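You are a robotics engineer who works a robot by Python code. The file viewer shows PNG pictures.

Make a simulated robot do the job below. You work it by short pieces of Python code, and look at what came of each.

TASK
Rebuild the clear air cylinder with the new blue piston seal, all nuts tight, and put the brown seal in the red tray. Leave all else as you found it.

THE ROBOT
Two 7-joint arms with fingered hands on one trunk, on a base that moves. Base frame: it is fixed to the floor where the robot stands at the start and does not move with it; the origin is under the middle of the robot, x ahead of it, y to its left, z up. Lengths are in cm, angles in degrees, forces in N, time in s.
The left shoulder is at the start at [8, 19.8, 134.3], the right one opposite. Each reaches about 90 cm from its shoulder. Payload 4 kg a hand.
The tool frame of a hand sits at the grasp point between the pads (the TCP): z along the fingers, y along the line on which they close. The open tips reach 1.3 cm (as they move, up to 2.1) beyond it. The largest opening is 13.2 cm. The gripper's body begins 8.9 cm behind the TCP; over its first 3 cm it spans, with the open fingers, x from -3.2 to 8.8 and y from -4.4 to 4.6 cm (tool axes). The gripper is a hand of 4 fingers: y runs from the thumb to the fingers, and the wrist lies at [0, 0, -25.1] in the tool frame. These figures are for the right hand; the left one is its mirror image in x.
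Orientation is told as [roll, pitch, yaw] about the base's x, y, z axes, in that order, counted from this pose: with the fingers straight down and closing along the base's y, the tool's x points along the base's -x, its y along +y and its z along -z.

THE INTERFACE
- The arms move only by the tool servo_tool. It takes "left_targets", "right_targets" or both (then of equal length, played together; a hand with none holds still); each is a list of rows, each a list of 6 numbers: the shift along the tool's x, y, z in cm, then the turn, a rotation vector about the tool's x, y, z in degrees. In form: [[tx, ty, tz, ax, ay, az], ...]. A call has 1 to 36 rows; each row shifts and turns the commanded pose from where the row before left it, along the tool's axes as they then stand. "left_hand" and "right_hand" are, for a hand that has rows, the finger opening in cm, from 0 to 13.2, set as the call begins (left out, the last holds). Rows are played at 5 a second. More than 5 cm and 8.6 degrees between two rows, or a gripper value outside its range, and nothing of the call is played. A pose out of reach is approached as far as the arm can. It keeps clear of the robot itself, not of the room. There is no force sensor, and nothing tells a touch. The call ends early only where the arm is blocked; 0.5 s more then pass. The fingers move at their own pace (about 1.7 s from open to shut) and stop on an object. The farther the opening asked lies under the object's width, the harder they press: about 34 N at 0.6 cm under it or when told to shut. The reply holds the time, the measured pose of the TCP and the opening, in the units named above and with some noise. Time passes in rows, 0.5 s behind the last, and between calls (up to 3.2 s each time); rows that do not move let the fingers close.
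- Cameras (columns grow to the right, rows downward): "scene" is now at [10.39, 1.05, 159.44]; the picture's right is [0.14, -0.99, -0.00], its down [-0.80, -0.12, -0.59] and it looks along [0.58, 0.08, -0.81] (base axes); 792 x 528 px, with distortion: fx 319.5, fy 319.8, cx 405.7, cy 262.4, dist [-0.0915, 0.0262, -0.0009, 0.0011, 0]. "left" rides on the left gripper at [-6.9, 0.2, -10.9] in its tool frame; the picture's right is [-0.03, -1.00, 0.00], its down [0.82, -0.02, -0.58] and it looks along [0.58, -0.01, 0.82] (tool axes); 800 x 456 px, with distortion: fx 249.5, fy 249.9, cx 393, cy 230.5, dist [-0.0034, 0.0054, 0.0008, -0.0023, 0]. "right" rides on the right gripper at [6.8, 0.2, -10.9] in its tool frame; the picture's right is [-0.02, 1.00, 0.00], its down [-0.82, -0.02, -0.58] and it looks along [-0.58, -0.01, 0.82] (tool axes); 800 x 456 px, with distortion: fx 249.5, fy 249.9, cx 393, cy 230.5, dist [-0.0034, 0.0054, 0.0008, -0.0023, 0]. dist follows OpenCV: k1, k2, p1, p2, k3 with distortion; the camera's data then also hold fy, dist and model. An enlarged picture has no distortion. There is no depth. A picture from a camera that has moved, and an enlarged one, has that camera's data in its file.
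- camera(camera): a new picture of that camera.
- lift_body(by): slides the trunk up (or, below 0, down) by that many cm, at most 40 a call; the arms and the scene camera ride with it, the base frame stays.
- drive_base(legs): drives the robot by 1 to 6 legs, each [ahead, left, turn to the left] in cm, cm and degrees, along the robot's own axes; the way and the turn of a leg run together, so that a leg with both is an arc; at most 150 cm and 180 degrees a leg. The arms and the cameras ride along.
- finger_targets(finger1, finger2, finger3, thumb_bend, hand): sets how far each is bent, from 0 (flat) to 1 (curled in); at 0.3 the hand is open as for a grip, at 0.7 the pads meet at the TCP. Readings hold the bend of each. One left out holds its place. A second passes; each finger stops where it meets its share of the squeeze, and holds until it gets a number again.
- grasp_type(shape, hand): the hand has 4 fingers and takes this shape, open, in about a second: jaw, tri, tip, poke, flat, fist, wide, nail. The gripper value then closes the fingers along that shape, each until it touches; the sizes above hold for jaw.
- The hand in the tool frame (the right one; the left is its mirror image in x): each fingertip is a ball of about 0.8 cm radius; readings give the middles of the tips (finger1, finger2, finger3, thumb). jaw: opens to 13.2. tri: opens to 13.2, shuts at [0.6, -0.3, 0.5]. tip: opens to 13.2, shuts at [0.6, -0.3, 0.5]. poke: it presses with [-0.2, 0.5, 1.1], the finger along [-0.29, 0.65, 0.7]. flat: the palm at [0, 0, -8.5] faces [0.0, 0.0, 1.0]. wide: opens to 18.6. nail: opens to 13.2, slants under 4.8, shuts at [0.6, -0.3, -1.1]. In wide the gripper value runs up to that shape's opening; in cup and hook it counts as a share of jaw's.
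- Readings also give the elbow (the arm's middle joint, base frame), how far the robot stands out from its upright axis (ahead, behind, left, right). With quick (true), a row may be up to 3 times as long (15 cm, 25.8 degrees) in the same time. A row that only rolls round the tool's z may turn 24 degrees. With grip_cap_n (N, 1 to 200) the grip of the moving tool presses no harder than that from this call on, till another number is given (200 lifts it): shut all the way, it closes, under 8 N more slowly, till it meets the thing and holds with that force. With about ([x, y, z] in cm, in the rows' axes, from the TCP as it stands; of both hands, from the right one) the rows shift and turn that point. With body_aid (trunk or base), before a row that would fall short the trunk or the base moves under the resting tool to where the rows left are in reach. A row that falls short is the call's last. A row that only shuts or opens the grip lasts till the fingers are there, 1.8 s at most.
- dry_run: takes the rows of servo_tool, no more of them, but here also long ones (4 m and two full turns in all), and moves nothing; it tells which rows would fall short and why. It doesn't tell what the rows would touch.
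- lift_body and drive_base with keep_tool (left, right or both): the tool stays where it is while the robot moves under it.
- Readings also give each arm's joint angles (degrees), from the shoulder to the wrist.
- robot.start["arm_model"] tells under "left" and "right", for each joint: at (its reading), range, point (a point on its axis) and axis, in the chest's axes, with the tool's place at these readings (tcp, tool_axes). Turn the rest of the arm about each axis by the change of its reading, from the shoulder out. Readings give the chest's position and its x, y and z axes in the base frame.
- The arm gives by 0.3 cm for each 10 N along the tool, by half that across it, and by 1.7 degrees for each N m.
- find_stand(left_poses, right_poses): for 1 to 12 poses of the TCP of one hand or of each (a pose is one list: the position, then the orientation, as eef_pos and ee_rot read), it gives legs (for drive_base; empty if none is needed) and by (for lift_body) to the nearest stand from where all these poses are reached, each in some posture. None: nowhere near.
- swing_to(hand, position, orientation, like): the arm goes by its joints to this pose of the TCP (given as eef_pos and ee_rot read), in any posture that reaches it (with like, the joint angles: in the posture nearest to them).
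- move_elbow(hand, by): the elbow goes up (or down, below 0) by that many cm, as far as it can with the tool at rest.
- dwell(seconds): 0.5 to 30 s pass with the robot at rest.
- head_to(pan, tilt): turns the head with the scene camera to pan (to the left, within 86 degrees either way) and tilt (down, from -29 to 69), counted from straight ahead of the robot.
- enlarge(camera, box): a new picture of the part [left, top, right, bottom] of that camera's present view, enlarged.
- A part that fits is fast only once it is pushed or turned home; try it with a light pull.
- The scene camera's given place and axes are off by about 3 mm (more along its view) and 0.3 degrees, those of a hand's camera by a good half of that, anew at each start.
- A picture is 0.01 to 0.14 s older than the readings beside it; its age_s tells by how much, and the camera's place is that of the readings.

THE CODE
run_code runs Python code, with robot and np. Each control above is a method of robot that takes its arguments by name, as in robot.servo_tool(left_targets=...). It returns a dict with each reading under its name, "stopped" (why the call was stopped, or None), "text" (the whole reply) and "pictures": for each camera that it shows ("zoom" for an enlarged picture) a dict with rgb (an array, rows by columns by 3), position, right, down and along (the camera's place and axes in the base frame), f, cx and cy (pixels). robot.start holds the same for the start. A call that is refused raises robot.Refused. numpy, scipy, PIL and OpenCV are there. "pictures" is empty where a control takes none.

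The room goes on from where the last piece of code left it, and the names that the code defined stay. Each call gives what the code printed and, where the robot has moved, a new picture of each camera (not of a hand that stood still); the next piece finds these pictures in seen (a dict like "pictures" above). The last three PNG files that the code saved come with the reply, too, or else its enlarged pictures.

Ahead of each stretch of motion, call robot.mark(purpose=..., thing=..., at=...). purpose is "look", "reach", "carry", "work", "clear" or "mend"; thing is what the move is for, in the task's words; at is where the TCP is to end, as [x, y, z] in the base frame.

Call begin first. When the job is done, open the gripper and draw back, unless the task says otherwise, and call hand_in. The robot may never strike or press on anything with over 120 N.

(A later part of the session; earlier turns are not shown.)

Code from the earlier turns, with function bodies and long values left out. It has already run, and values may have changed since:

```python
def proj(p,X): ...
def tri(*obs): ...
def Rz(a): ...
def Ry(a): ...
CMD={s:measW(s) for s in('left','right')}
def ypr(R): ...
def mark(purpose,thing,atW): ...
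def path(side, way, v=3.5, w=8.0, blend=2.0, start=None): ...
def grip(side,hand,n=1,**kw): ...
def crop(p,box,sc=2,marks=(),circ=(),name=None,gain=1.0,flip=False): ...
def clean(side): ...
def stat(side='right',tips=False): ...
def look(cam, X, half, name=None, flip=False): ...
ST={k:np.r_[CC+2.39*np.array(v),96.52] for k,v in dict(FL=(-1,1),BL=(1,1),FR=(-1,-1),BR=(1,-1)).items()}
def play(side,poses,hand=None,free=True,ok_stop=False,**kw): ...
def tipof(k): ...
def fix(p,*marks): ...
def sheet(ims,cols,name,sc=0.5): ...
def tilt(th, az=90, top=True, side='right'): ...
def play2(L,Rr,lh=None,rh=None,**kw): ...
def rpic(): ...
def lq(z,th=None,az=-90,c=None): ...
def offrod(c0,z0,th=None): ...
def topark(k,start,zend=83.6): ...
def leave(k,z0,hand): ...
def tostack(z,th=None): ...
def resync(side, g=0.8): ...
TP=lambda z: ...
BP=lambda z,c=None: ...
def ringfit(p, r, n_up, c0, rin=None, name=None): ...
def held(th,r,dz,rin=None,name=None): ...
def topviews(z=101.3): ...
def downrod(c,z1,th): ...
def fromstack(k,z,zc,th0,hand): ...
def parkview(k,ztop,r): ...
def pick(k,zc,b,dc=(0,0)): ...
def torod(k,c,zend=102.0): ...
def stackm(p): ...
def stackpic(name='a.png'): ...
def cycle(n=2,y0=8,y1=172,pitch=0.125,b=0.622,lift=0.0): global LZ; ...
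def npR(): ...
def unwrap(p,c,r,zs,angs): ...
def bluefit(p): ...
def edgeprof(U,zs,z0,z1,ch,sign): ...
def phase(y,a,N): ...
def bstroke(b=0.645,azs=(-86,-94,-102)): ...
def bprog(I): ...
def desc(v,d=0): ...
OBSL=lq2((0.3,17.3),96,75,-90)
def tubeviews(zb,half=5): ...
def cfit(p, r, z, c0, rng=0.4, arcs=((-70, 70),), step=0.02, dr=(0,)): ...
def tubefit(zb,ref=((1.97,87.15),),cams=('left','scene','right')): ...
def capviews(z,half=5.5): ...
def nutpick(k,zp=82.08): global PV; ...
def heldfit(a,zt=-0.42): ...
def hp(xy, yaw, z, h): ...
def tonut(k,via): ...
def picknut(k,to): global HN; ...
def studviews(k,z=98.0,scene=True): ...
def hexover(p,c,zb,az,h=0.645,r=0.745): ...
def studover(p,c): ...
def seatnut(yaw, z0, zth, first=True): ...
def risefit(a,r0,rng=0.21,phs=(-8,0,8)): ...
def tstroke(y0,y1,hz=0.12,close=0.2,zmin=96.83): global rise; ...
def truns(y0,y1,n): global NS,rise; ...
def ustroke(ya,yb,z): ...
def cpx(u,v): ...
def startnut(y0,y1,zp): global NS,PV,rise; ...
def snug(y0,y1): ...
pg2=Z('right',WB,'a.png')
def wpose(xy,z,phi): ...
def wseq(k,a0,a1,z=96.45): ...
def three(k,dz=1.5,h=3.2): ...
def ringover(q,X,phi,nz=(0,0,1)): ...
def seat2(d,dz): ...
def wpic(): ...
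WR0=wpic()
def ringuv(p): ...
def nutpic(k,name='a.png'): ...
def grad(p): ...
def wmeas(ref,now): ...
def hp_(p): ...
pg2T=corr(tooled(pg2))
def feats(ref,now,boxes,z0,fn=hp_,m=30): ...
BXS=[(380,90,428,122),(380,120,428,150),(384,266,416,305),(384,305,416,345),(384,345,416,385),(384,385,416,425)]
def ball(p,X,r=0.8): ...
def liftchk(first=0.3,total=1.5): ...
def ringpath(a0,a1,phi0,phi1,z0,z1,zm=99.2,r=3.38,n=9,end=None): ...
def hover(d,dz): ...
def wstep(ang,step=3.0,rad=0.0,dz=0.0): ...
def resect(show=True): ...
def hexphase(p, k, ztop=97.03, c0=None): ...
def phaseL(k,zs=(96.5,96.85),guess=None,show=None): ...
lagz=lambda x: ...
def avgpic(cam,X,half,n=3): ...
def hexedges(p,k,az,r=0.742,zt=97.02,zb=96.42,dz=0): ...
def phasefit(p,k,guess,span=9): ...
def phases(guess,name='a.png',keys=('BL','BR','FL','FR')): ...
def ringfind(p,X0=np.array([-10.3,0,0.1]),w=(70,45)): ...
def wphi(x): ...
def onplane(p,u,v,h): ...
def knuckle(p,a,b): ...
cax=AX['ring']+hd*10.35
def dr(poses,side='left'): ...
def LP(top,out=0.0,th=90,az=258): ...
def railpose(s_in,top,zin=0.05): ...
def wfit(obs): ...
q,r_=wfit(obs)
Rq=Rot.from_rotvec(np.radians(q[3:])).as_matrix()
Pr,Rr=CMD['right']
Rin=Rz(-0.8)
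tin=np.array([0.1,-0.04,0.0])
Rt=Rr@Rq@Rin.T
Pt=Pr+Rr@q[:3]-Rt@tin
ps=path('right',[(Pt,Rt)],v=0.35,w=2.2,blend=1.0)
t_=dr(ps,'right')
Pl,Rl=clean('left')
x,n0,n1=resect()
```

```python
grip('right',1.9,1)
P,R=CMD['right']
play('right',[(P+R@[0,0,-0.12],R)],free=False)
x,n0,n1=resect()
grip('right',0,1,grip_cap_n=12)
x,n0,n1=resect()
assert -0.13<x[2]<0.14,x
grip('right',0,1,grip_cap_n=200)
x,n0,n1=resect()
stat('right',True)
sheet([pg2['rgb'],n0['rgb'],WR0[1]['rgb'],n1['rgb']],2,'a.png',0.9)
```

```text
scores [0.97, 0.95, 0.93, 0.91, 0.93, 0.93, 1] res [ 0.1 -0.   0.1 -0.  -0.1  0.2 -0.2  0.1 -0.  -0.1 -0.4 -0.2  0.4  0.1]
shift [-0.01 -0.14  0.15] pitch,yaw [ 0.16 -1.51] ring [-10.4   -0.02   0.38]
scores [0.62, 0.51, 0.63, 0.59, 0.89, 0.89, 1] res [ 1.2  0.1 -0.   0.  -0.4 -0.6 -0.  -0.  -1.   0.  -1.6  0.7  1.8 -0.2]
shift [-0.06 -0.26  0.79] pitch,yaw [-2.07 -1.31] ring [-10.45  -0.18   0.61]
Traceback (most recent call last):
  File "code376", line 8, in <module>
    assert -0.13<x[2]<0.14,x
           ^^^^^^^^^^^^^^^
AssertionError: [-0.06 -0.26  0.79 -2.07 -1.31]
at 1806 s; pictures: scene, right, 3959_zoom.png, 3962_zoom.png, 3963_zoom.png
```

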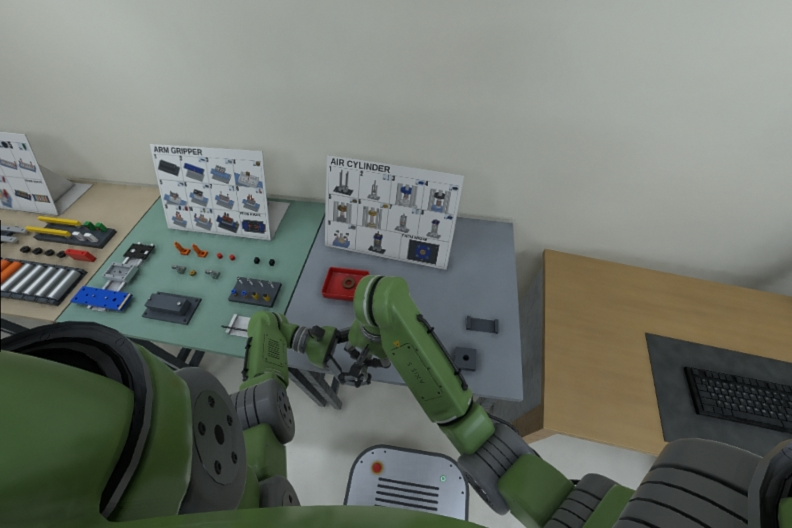

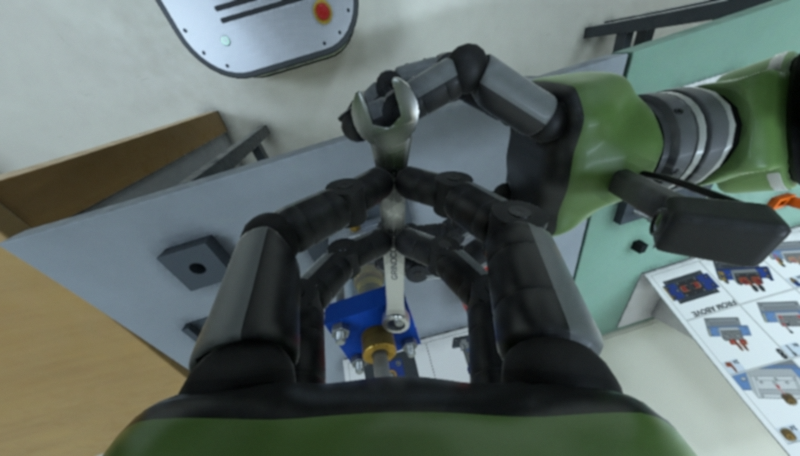

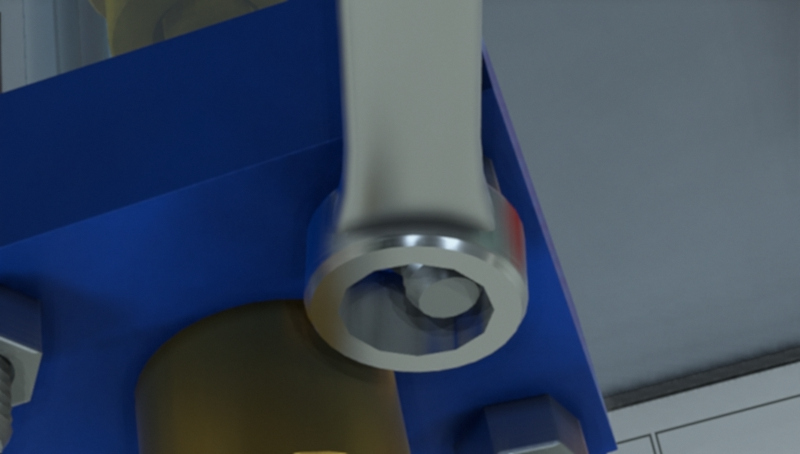

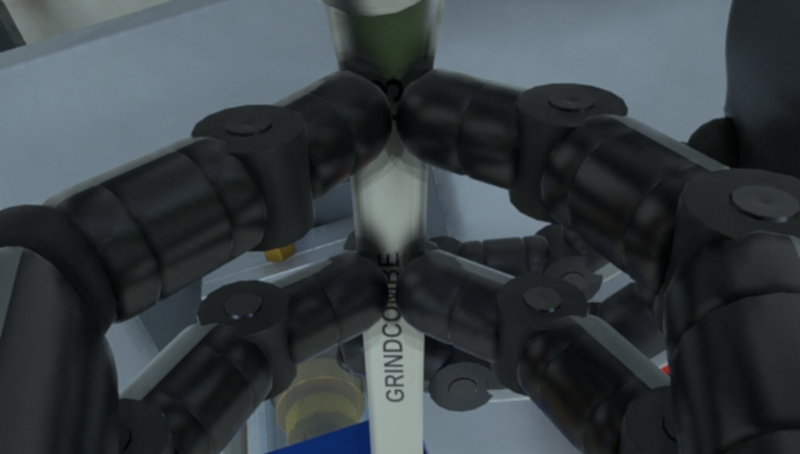

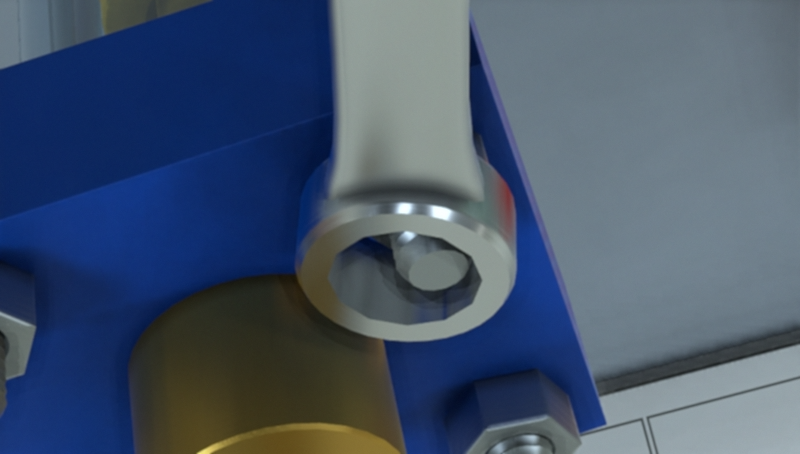

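```python
grip('right',2.2,1,grip_cap_n=200)
stat('right',True);stat('left')
x,n0,n1=resect()
sheet([pg2['rgb'],n0['rgb'],WR0[1]['rgb'],n1['rgb']],2,'a.png',0.9)
```

```text
right t 1806.8 pos [-12.14   4.18  98.62] rpy [ 10.23   2.43 -12.31] err [-0.06  0.04  0.01] [ 0.16 -0.18  0.13] open 2.08 j [-47.  -4.  30.  95. 128. 148.  93.] trunk 141.19 stop None
  tips [[1.83, 1.94, 0.64], [-1.82, 2.0, 0.57], [-1.82, -2.02, 0.6], [1.83, -1.9, 0.62]] [0.63, 0.63, 0.63, 0.64]
left t 1806.8 pos [-12.07   4.17  94.97] rpy [ -0.19 -81.18 -94.64] err [-0.03  0.01  0.17] [-0.68  0.08 -0.32] open 7.2 j [  32.  -24.   71.   14.  130. -157.   29.] trunk 141.19 stop None
scores [0.96, 0.96, 0.91, 0.91, 0.91, 0.9, 1] res [ 0.1 -0.   0.1 -0.  -0.   0.3 -0.2  0.1  0.  -0.1 -0.3 -0.3  0.3  0.1]
shift [ 0.01 -0.16  0.07] pitch,yaw [ 0.62 -1.66] ring [-10.38  -0.01   0.38]
at 1807 s; pictures: scene, right, a.png
```

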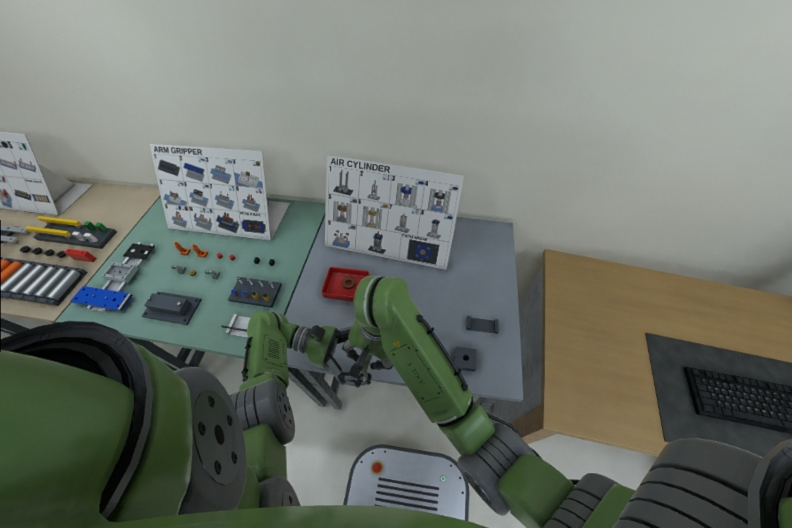

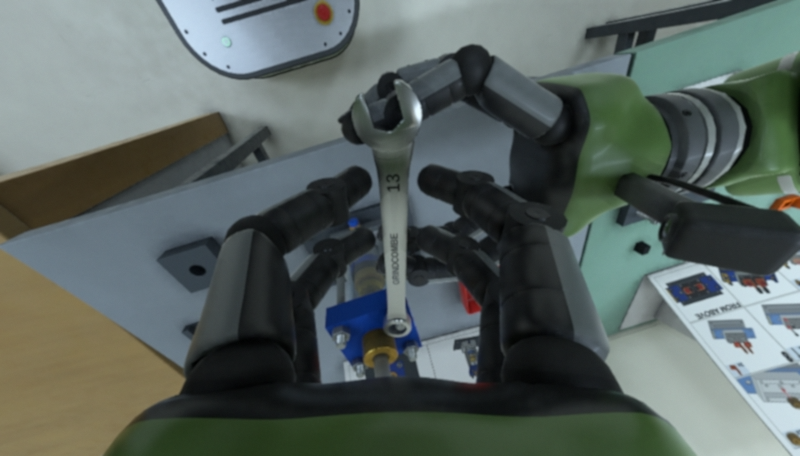

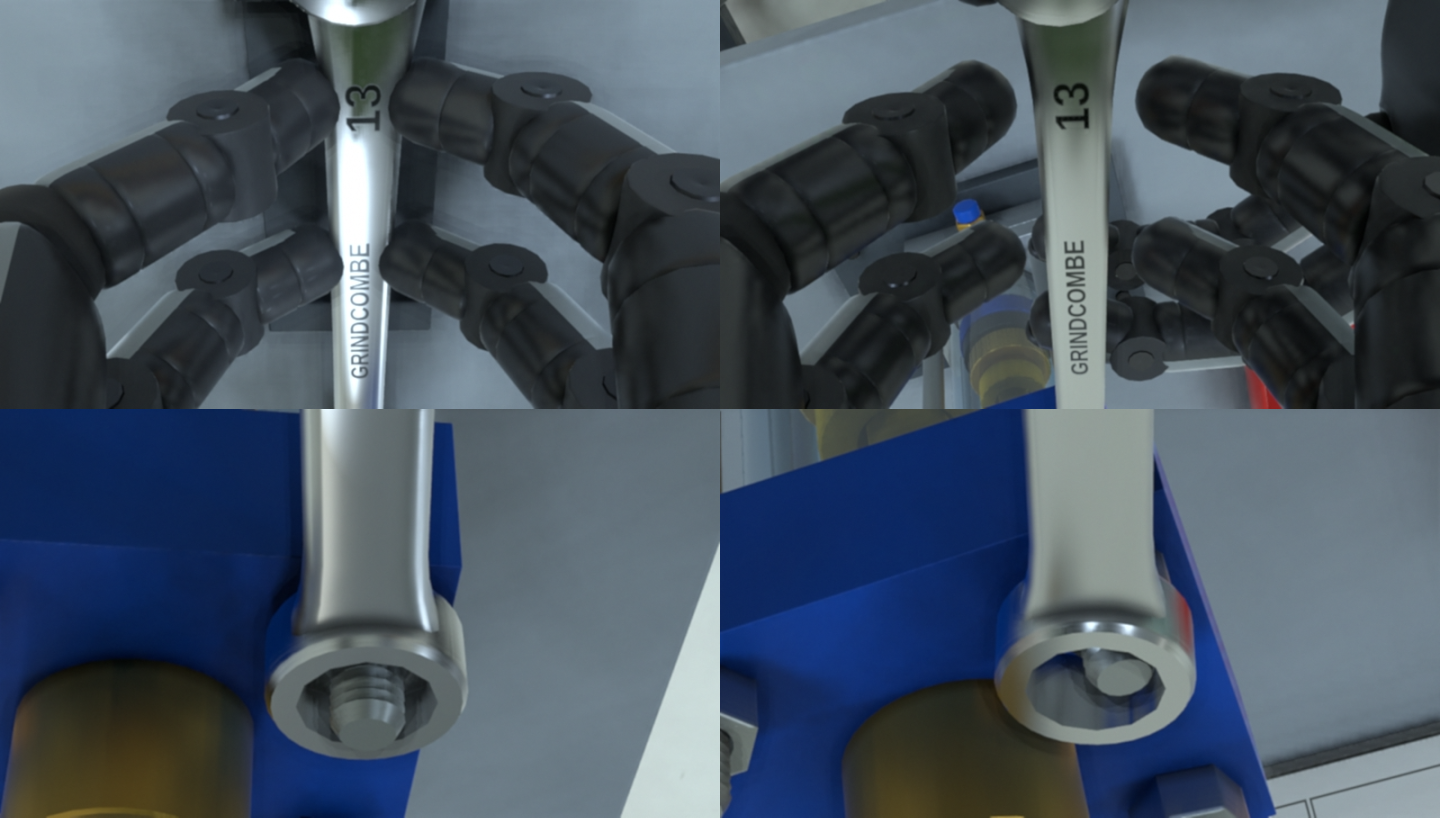

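```python
def v13(n0):
    F=feats(pg2T,n0,BXS,0.32,m=40);return np.round([f[2][1]-(b[1]+b[3])/2 for f,b in zip(F,BXS)],1)
print(v13(n0))
P,R=CMD['right']
play('right',[(P+R@[0,-0.06,0.05],R)],free=False)
x,n0,n1=resect();v0=v13(n0);print(v0)
zz=x[2]+np.radians(x[3]-0.3)*8
print('z est',zz)
if -0.04<zz<0.06:
    grip('right',0,1,grip_cap_n=12)
    x,n0,n1=resect();print(v13(n0))
    if -0.13<x[2]<0.1:
        grip('right',0,1,grip_cap_n=200)
        x,n0,n1=resect();print(v13(n0))
stat('right',True)
sheet([pg2['rgb'],n0['rgb'],WR0[1]['rgb'],n1['rgb']],2,'a.png',0.9)
```

```text
[-1.9 -2.1 -3.7 -3.9 -4.1 -4.3]
scores [0.95, 0.96, 0.91, 0.88, 0.91, 0.93, 1] res [ 0.1  0.   0.2 -0.1 -0.1  0.2 -0.2  0.1 -0.  -0.1 -0.4 -0.1  0.4  0. ]
shift [ 0.01 -0.13  0.06] pitch,yaw [ 0.24 -1.62] ring [-10.39   0.01   0.3 ]
[-1.6 -1.7 -2.5 -2.6 -2.7 -2.9]
z est 0.05255274139767503
scores [0.97, 0.96, 0.93, 0.92, 0.92, 0.93, 1] res [ 0.1  0.   0.  -0.1 -0.   0.1 -0.1  0.1 -0.  -0.1 -0.3 -0.1  0.3  0. ]
shift [ 0.03 -0.11  0.03] pitch,yaw [ 0.07 -1.44] ring [-10.37  -0.     0.24]
[-2.  -1.9 -2.  -2.  -1.8 -1.8]
scores [0.96, 0.98, 0.95, 0.92, 0.94, 0.92, 1] res [ 0.3  0.   0.3 -0.1 -0.1  0.1 -0.3  0.1 -0.4 -0.  -0.7 -0.2  0.9  0. ]
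shift [ 0.04 -0.05 -0.05] pitch,yaw [ 0.09 -1.01] ring [-10.36  -0.03   0.17]
[-0.9 -0.7 -0.3 -0.1  0.1  0.3]
right t 1809.1 pos [-12.11   4.2   98.48] rpy [ 10.18   2.5  -12.36] err [-0.01  0.12 -0.07] [ 0.12 -0.1   0.09] open 0.9 j [-47.  -4.  30.  95. 128. 148.  93.] trunk 141.19 stop None
  tips [[1.78, 1.33, 0.52], [-1.79, 1.08, 0.52], [-1.78, -1.12, 0.35], [1.75, -1.09, 0.57]] [0.67, 0.68, 0.69, 0.67]
at 1809 s; pictures: scene, right, a.png
```

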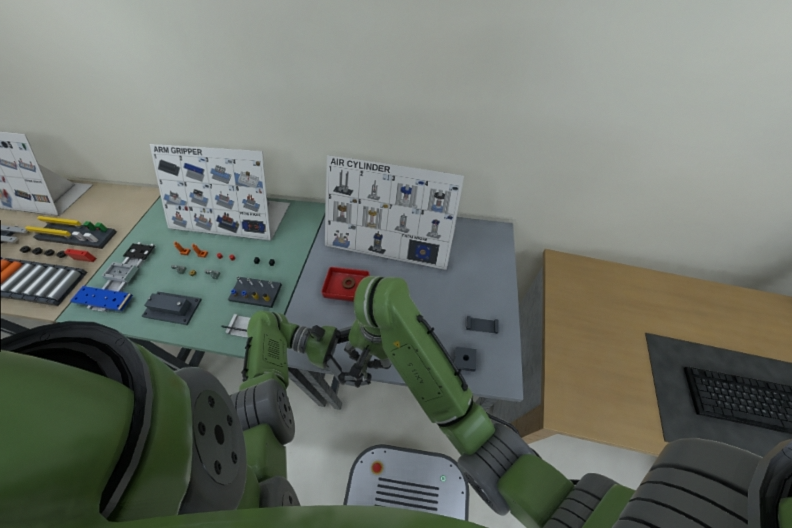

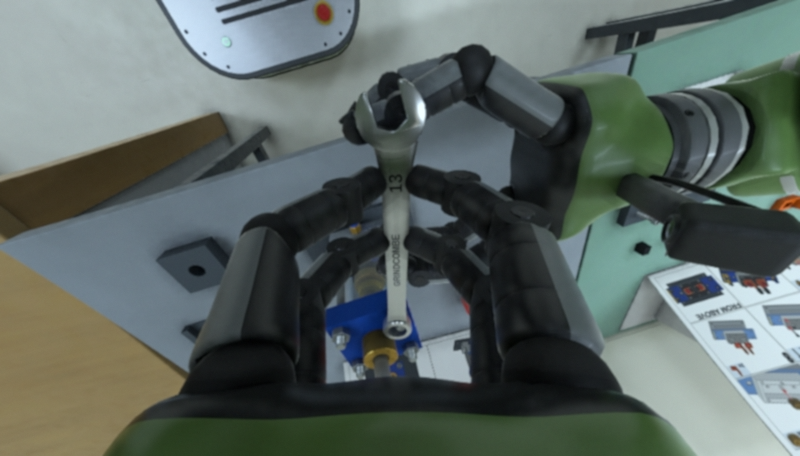

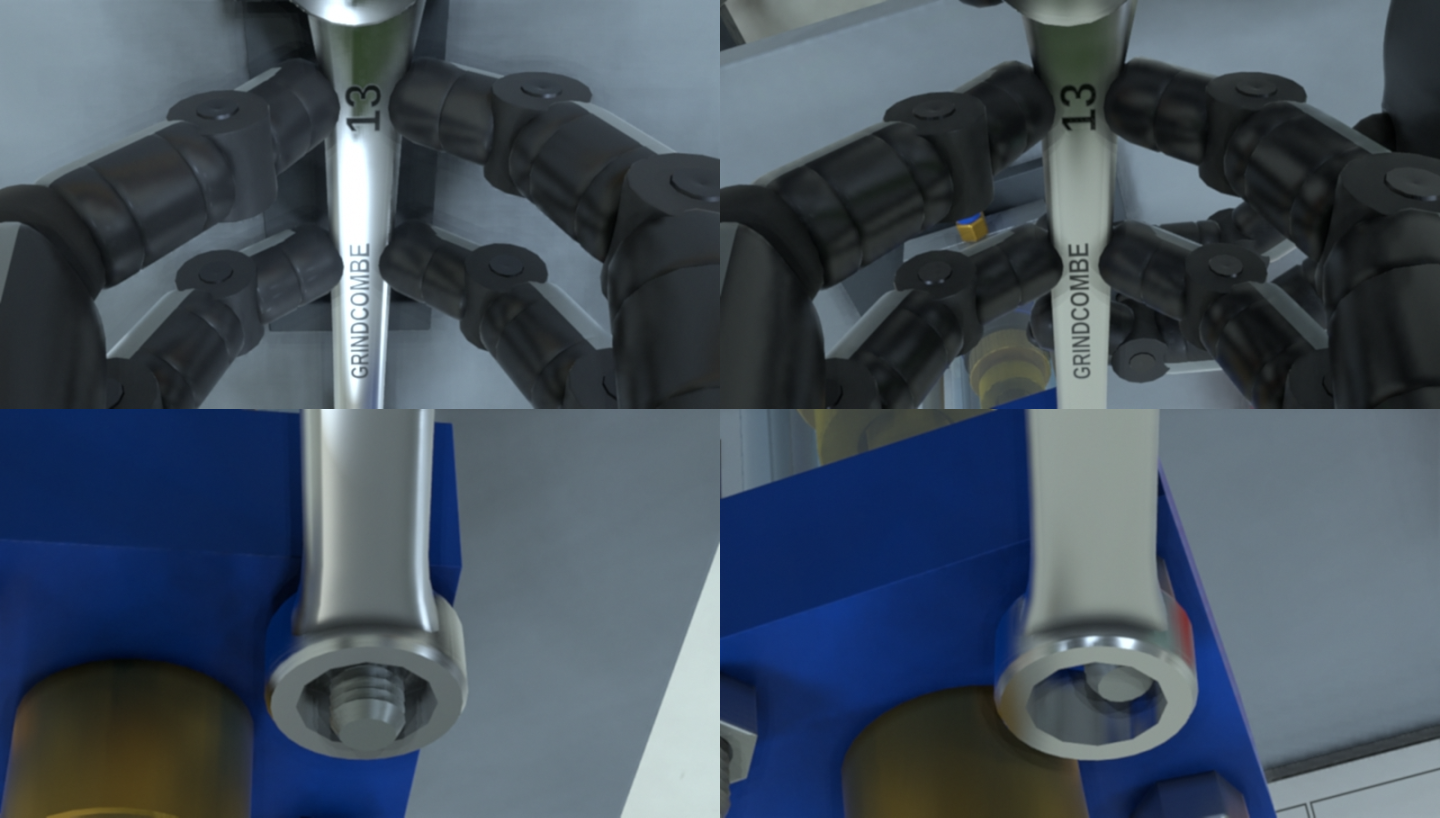

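```python
RING=np.array([-10.22,-0.03,0.17]);RZ0=0.17;RH=Ry(0.2)
resync('right',0.9);resync('left',0.9)
P,R=CMD['right']
play('right',[(P+[0,0,z],R) for z in(0.2,0.6,1.1,1.4)],free=False)
x,n0,n1=resect();assert -0.12<x[2]<0.06 and abs(x[3])<1.2,x
phiFL=26.25-180+0.3
Pl,Rl=CMD['left']
Lp=path('left',[(Pl-np.r_[Rl[:2,2],0]*4+[0,0,0.2],tilt(77,267,True,'left')),(np.array([-8,13.5,97.0]),tilt(73,272,True,'left')),OBSL],v=1.6,w=3,blend=2)
way=[wpose((-2.2,2.2),98.7,-185),wpose((-2.25,2.33),98.7,-160),wpose((-2.25,2.33),98.15,phiFL)]
Rp=path('right',way,v=1.0,w=3.5,blend=2)
Rp=[CMD['right']]*2+Rp
print(len(Lp),len(Rp),dr(Lp),dr(Rp,'right'))
mark('carry','wrench',wpose((-2.25,2.33),96.5,phiFL)[0])
play2(Lp,Rp)
stat('right',True);stat('left')
pa,pb,pc=three('FL',1.7)
for p_ in (pa,pb,pc): print({k:proj(p_,tipof(k)) for k in ST})
```

```text
scores [0.96, 0.98, 0.93, 0.91, 0.92, 0.9, 1] res [ 0.4 -0.   0.3 -0.  -0.1  0.2 -0.3  0.1 -0.4 -0.1 -0.7 -0.2  0.9  0.1]
shift [ 0.05 -0.06 -0.07] pitch,yaw [ 0.18 -0.86] ring [-10.35  -0.05   0.17]
15 17 every row is in reach every row is in reach
right t 1814.1 pos [-11.34  -2.41  99.18] rpy [ 0.22 -0.06 26.11] err [ 0.06 -0.2  -0.01] [ 0.13  0.22 -0.44] open 0.91 j [-44. -24.  66.  72. 118. 150.  47.] trunk 140.98 stop None
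  tips [[1.78, 1.33, 0.52], [-1.79, 1.08, 0.52], [-1.78, -1.12, 0.35], [1.75, -1.09, 0.57]] [0.67, 0.68, 0.69, 0.67]
left t 1814.1 pos [ 0.39 17.28 97.86] rpy [  0.11 -74.92 -90.12] err [ 0.09 -0.16 -0.04] [ 0.08 -0.03 -0.01] open 7.16 j [  38.   18.   41.    9.  129. -160.   35.] trunk 140.98 stop None
{'FL': array([396.79,  99.6 ]), 'BL': array([185.28, 377.52]), 'FR': array([-134.44,  -50.22]), 'BR': array([-295.2,  260.6])}
{'FL': array([394.89, 272.42]), 'BL': array([-91.38, 258.95]), 'FR': array([362.45,  91.81]), 'BR': array([-65.67,  79.48])}
{'FL': array([399.58, 274.56]), 'BL': array([449.75,  23.45]), 'FR': array([685.92, 312.64]), 'BR': array([726.15,  58.9 ])}
at 1814 s; pictures: scene, right, left, a.png, b.png, c.png
```

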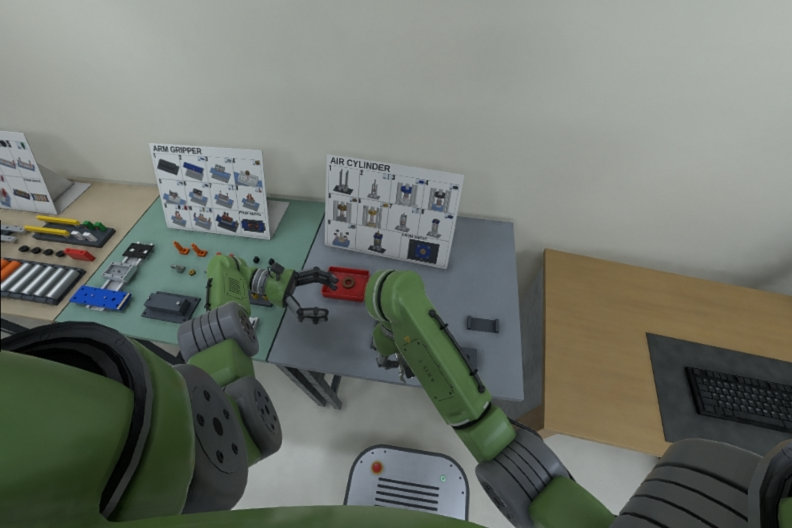

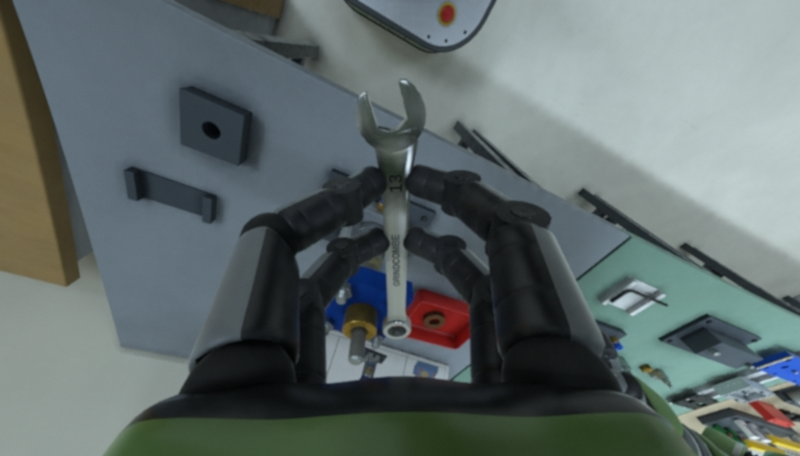

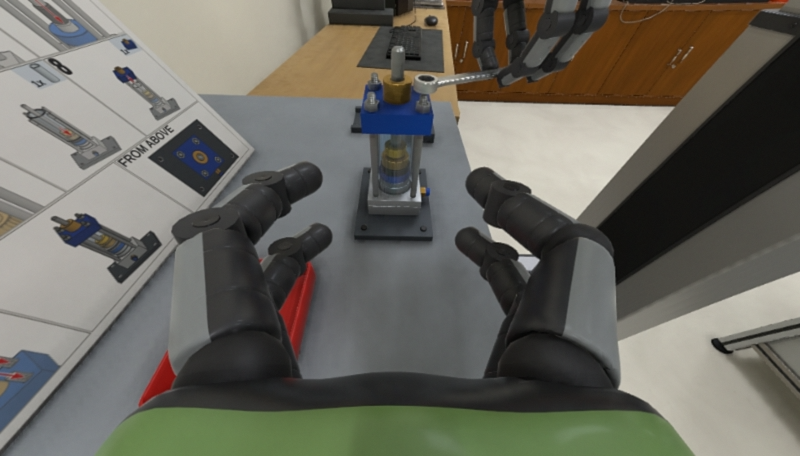

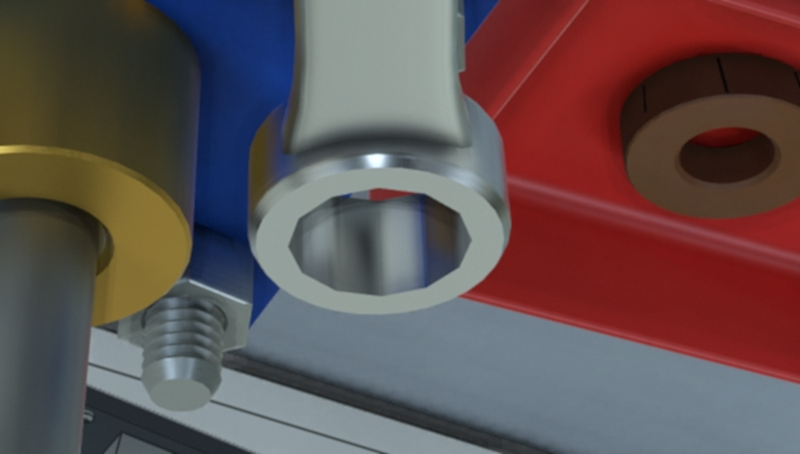

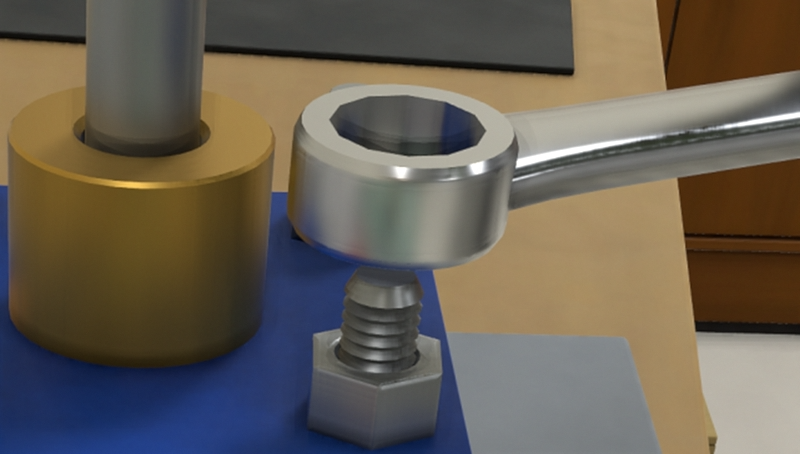

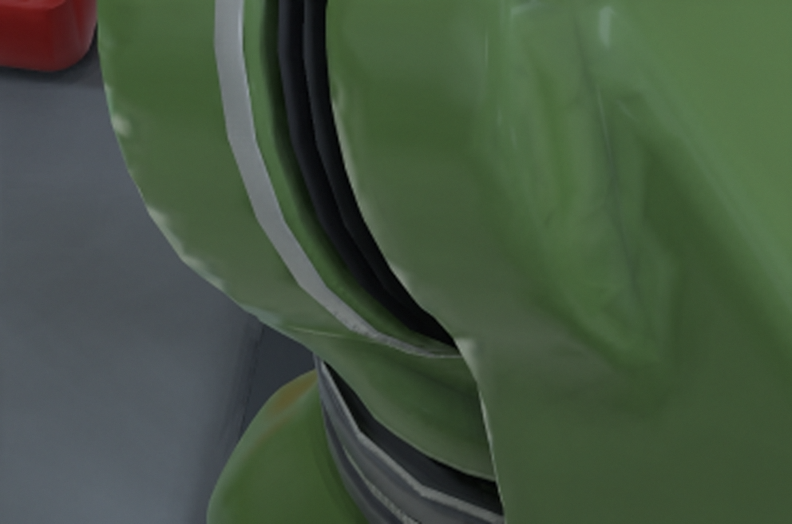

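```python
import time, inspect
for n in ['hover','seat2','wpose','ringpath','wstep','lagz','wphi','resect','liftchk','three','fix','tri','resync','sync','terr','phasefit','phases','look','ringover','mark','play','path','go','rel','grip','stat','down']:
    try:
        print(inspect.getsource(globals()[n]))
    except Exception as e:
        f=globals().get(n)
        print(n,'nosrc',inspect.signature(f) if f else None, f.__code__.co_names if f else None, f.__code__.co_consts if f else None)
```

```text
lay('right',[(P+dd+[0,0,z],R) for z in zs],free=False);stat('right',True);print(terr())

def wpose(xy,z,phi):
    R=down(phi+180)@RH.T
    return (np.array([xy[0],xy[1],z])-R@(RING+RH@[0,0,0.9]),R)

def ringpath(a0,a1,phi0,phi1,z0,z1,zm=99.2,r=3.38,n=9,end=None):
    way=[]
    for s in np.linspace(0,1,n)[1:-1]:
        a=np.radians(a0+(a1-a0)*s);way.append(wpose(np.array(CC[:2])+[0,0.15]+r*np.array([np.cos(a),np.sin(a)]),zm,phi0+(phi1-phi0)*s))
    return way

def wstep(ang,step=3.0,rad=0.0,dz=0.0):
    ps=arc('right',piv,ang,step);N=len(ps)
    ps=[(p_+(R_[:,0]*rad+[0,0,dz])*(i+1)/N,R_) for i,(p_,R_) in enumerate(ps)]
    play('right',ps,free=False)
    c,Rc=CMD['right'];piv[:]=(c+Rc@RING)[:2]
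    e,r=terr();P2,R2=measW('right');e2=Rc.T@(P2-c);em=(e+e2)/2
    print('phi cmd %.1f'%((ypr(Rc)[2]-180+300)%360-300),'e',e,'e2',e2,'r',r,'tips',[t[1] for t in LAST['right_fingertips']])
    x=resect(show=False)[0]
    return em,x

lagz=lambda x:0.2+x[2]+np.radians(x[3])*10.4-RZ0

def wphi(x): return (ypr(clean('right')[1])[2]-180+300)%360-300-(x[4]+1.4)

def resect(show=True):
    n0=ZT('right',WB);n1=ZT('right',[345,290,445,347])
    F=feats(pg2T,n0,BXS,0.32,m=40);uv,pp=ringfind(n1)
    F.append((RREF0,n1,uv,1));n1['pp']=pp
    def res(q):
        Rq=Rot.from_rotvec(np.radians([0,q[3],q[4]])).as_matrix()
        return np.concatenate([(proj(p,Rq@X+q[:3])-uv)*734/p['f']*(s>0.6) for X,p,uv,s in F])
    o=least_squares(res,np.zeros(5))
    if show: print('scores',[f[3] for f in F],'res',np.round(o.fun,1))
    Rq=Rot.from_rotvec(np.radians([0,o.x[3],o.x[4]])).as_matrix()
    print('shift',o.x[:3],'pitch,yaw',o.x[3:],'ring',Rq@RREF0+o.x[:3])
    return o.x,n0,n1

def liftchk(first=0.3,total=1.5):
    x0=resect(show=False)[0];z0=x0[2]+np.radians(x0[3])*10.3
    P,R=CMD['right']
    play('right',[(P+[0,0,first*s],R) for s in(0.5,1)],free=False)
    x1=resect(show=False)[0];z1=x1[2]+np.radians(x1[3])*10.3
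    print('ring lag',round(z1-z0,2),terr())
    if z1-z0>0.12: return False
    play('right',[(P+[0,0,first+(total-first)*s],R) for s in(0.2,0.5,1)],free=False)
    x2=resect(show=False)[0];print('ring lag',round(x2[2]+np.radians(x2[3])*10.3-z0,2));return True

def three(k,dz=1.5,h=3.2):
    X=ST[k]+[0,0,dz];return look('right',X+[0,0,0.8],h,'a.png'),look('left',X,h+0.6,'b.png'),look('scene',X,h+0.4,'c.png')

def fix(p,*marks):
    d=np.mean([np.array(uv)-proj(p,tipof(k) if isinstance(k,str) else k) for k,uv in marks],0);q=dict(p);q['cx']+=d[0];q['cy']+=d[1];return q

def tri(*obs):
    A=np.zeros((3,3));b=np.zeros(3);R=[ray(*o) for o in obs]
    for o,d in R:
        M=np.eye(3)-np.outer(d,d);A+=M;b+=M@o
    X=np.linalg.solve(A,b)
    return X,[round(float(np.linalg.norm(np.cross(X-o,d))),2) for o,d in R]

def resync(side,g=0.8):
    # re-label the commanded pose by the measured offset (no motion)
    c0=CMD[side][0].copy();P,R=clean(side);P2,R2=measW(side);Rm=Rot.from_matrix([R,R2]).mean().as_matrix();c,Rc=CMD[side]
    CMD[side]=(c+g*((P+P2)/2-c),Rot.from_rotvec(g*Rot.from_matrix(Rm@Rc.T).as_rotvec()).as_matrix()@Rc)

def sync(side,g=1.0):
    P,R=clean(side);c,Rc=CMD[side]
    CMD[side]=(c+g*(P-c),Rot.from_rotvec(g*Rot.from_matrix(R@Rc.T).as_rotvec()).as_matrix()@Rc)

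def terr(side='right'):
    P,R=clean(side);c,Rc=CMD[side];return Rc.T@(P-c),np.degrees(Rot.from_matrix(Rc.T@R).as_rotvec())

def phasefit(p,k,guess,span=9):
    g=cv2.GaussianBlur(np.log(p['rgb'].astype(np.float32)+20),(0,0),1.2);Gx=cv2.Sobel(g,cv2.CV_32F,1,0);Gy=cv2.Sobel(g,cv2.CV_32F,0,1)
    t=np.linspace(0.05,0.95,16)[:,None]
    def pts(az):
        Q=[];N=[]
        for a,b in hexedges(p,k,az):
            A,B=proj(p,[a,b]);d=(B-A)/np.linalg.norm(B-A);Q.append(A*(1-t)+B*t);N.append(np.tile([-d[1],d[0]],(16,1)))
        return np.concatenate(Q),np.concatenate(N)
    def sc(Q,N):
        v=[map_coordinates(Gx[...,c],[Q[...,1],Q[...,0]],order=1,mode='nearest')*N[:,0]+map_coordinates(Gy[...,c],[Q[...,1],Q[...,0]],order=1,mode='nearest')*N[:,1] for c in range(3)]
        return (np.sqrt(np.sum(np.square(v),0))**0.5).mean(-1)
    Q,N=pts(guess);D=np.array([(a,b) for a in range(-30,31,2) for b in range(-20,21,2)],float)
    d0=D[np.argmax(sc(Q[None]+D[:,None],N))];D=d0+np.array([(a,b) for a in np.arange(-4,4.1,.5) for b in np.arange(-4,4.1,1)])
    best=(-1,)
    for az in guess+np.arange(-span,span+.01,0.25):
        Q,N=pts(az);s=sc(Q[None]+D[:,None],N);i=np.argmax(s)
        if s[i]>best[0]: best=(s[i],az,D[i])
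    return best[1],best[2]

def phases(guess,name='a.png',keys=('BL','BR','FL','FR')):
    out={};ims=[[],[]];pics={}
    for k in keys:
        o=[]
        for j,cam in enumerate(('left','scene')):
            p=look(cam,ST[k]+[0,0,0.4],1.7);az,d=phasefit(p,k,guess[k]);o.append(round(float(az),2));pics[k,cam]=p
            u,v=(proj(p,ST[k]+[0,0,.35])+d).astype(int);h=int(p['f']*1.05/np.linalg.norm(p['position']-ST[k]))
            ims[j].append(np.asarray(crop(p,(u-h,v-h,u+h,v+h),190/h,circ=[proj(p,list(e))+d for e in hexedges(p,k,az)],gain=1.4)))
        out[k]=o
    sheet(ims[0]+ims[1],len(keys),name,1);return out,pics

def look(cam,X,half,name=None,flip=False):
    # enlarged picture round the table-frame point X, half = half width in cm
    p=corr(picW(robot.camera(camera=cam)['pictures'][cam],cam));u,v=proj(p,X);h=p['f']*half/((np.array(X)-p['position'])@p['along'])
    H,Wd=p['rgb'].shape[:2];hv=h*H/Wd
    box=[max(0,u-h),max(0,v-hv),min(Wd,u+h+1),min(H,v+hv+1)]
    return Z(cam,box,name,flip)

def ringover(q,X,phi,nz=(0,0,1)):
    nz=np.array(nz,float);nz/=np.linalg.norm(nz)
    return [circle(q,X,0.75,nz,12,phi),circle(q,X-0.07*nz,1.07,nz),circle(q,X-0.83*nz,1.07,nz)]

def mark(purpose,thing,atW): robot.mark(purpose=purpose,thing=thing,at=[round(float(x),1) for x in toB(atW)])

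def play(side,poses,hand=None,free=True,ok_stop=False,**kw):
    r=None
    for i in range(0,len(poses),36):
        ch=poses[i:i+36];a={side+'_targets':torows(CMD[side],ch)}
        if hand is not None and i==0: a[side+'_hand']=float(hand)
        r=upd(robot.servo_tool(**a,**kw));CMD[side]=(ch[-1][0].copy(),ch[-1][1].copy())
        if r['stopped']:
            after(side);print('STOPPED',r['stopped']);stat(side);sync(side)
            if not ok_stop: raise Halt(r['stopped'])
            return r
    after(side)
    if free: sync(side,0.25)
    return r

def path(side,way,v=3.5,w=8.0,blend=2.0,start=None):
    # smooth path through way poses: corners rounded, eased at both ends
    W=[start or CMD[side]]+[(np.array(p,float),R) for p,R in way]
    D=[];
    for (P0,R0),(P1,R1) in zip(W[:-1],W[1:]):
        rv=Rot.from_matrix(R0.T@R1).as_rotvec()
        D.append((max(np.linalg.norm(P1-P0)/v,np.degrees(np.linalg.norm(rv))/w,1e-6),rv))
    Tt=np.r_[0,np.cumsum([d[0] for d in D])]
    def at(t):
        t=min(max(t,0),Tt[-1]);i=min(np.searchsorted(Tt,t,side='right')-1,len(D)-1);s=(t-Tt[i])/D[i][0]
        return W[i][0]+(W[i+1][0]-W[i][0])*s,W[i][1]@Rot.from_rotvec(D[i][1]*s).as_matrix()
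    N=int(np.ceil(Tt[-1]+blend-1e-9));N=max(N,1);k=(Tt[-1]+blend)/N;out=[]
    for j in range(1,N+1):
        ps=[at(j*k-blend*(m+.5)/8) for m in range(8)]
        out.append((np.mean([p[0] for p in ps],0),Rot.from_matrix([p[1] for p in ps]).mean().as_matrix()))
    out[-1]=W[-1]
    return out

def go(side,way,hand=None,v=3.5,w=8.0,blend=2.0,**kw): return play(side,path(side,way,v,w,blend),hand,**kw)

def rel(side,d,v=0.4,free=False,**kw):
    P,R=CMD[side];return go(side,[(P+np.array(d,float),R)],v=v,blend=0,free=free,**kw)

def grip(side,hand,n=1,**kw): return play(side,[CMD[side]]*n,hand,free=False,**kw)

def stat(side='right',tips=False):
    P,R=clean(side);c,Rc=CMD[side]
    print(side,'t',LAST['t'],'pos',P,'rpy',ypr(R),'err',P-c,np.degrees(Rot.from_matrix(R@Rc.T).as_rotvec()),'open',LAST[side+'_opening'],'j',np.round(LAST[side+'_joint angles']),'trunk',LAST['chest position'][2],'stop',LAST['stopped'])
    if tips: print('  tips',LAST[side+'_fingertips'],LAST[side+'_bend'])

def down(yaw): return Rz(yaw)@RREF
at 1814 s; pictures: none, as the robot has not moved
```

```python
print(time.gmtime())
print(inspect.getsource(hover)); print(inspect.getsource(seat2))
qa=fix(pa,('BL',(181,395)));qb=fix(pb,('FL',(385,278)))
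X,e=tri((qa,(380,243)),(qb,(408,126)));print(X,e,ST['FL'][:2]-X[:2])
stat('right',True)
pa,pb,pc=three('FL',1.0)
```

```text
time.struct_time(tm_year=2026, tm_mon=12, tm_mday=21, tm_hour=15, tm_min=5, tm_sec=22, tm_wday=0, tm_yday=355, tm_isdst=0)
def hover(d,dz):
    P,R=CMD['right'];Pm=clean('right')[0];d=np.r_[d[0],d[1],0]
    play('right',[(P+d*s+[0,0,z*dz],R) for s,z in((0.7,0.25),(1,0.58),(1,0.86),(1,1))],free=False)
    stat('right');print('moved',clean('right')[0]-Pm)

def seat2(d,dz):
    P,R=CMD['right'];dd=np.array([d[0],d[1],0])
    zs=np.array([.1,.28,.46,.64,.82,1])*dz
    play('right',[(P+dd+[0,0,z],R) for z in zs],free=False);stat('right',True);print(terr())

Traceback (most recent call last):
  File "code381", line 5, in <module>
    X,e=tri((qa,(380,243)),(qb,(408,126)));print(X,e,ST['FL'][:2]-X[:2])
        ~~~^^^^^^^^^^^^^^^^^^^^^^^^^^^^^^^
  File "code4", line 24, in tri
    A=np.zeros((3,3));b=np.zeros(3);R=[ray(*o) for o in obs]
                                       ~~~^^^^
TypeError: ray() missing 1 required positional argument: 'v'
at 1814 s; pictures: none, as the robot has not moved
```

```python
X,e=tri((qa,380,243),(qb,408,126));print(X,e,ST['FL'][:2]-X[:2])
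stat('right',True)
pa,pb,pc=three('FL',1.0)
```

```text
[-2.42  1.95 99.1 ] [0.0, 0.0] [0.07 0.18]
right t 1814.1 pos [-11.34  -2.41  99.18] rpy [ 0.22 -0.06 26.11] err [ 0.06 -0.2  -0.01] [ 0.13  0.22 -0.44] open 0.91 j [-44. -24.  66.  72. 118. 150.  47.] trunk 140.98 stop None
  tips [[1.78, 1.33, 0.52], [-1.79, 1.08, 0.52], [-1.78, -1.12, 0.35], [1.75, -1.09, 0.57]] [0.67, 0.68, 0.69, 0.67]
at 1814 s; pictures: a.png, b.png, c.png
```

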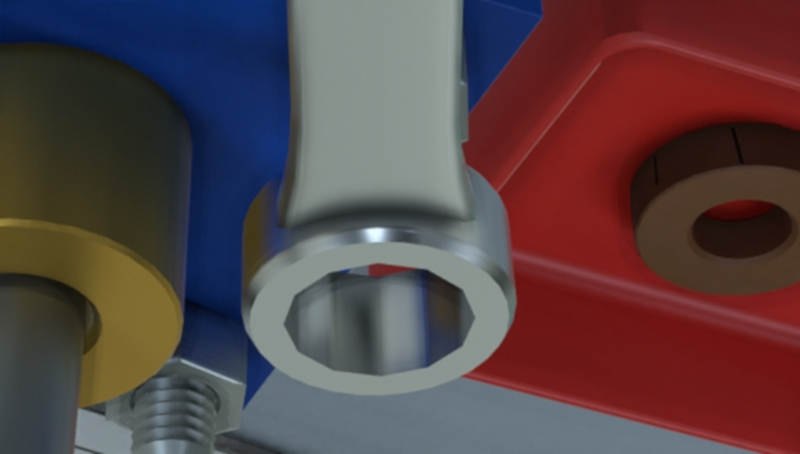

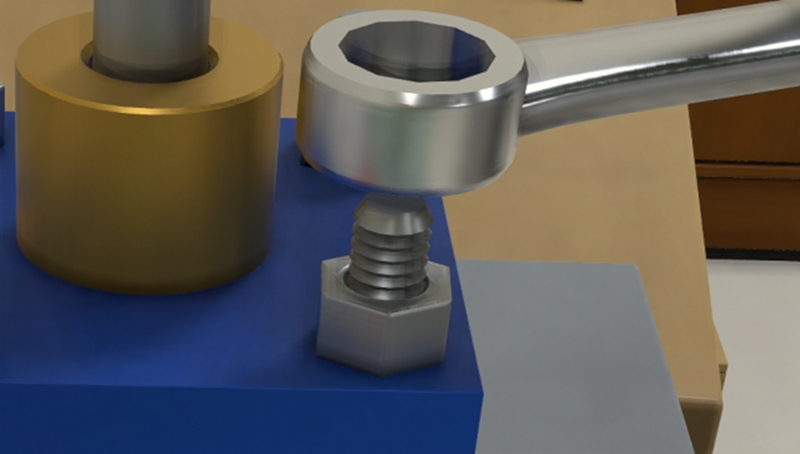

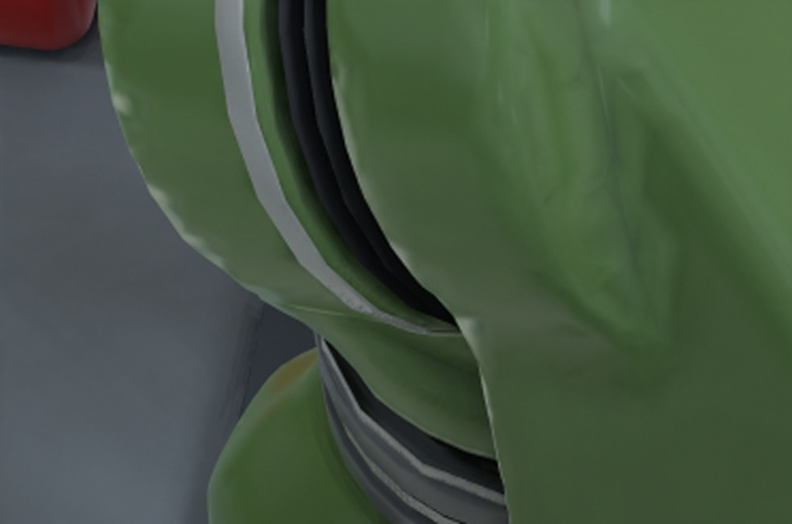

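```python
print(ST['FL'],tipof('FL'),tipof('BL'))
pn=look('left',ST['FL']+[0,0,.4],1.7)
az,d=phasefit(pn,'FL',27);print('FL phase',az,d)
x,n0,n1=resect();print(x,'wphi',wphi(x))
print(proj(pb,tipof('FL')),proj(pa,tipof('BL')))
a=crop(pn,(200,60,600,400),2,circ=[proj(pn,list(e))+d for e in hexedges(pn,'FL',az)],gain=1.4);sheet([np.asarray(a)],1,'d.png',1)
```

```text
[-2.35  2.13 96.52] [-2.35  2.13 97.81] [ 2.43  2.13 97.81]
FL phase 25.75 [-14.  -4.]
scores [0.97, 0.98, 0.91, 0.89, 0.94, 0.93, 1] res [-0.1 -0.1 -0.1 -0.   0.1  0.3  0.1  0.2  0.2 -0.1  0.  -0.4 -0.2  0.1]
shift [ 0.08 -0.06 -0.11] pitch,yaw [ 0.56 -1.01] ring [-10.32  -0.03   0.19]
[ 0.08 -0.06 -0.11  0.56 -1.01] wphi -154.28409789476297
[404.36 198.92] [175.92 461.06]
at 1814 s; pictures: d.png
```

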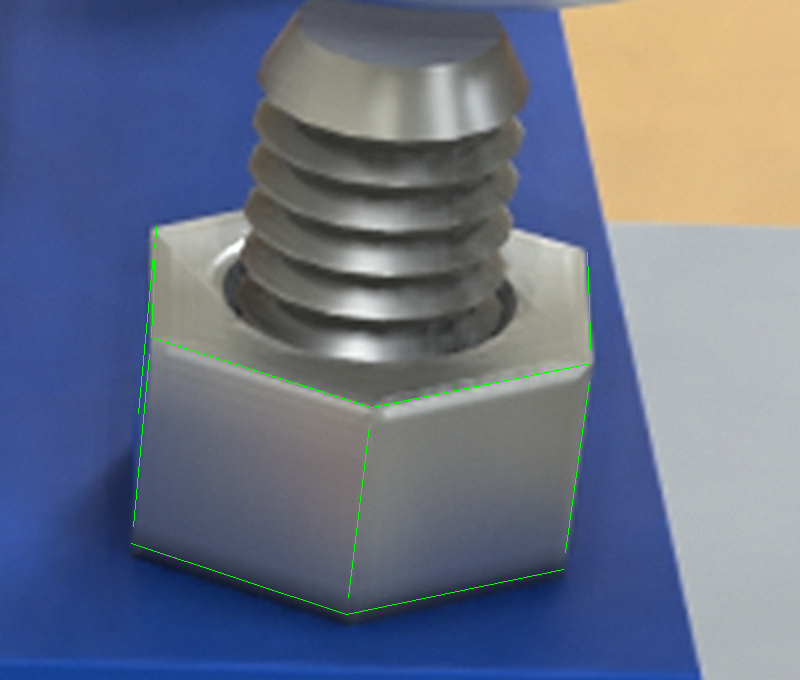

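```python
d=ST['FL'][:2]-X[:2]
resync('right',0.7)
mark('carry','wrench',CMD['right'][0]+[d[0],d[1],97.47-X[2]])
hover(d,98.12-X[2])
pa,pb,pc=three('FL',1.0)
```

```text
right t 1815.2 pos [-11.2   -2.15  98.23] rpy [-0.1  -0.45 26.55] err [ 0.13 -0.03  0.01] [-0.06 -0.44  0.31] open 0.93 j [-45. -22.  62.  73. 120. 147.  48.] trunk 140.98 stop None
moved [ 0.14  0.26 -0.95]
at 1815 s; pictures: scene, right, a.png, b.png, c.png
```

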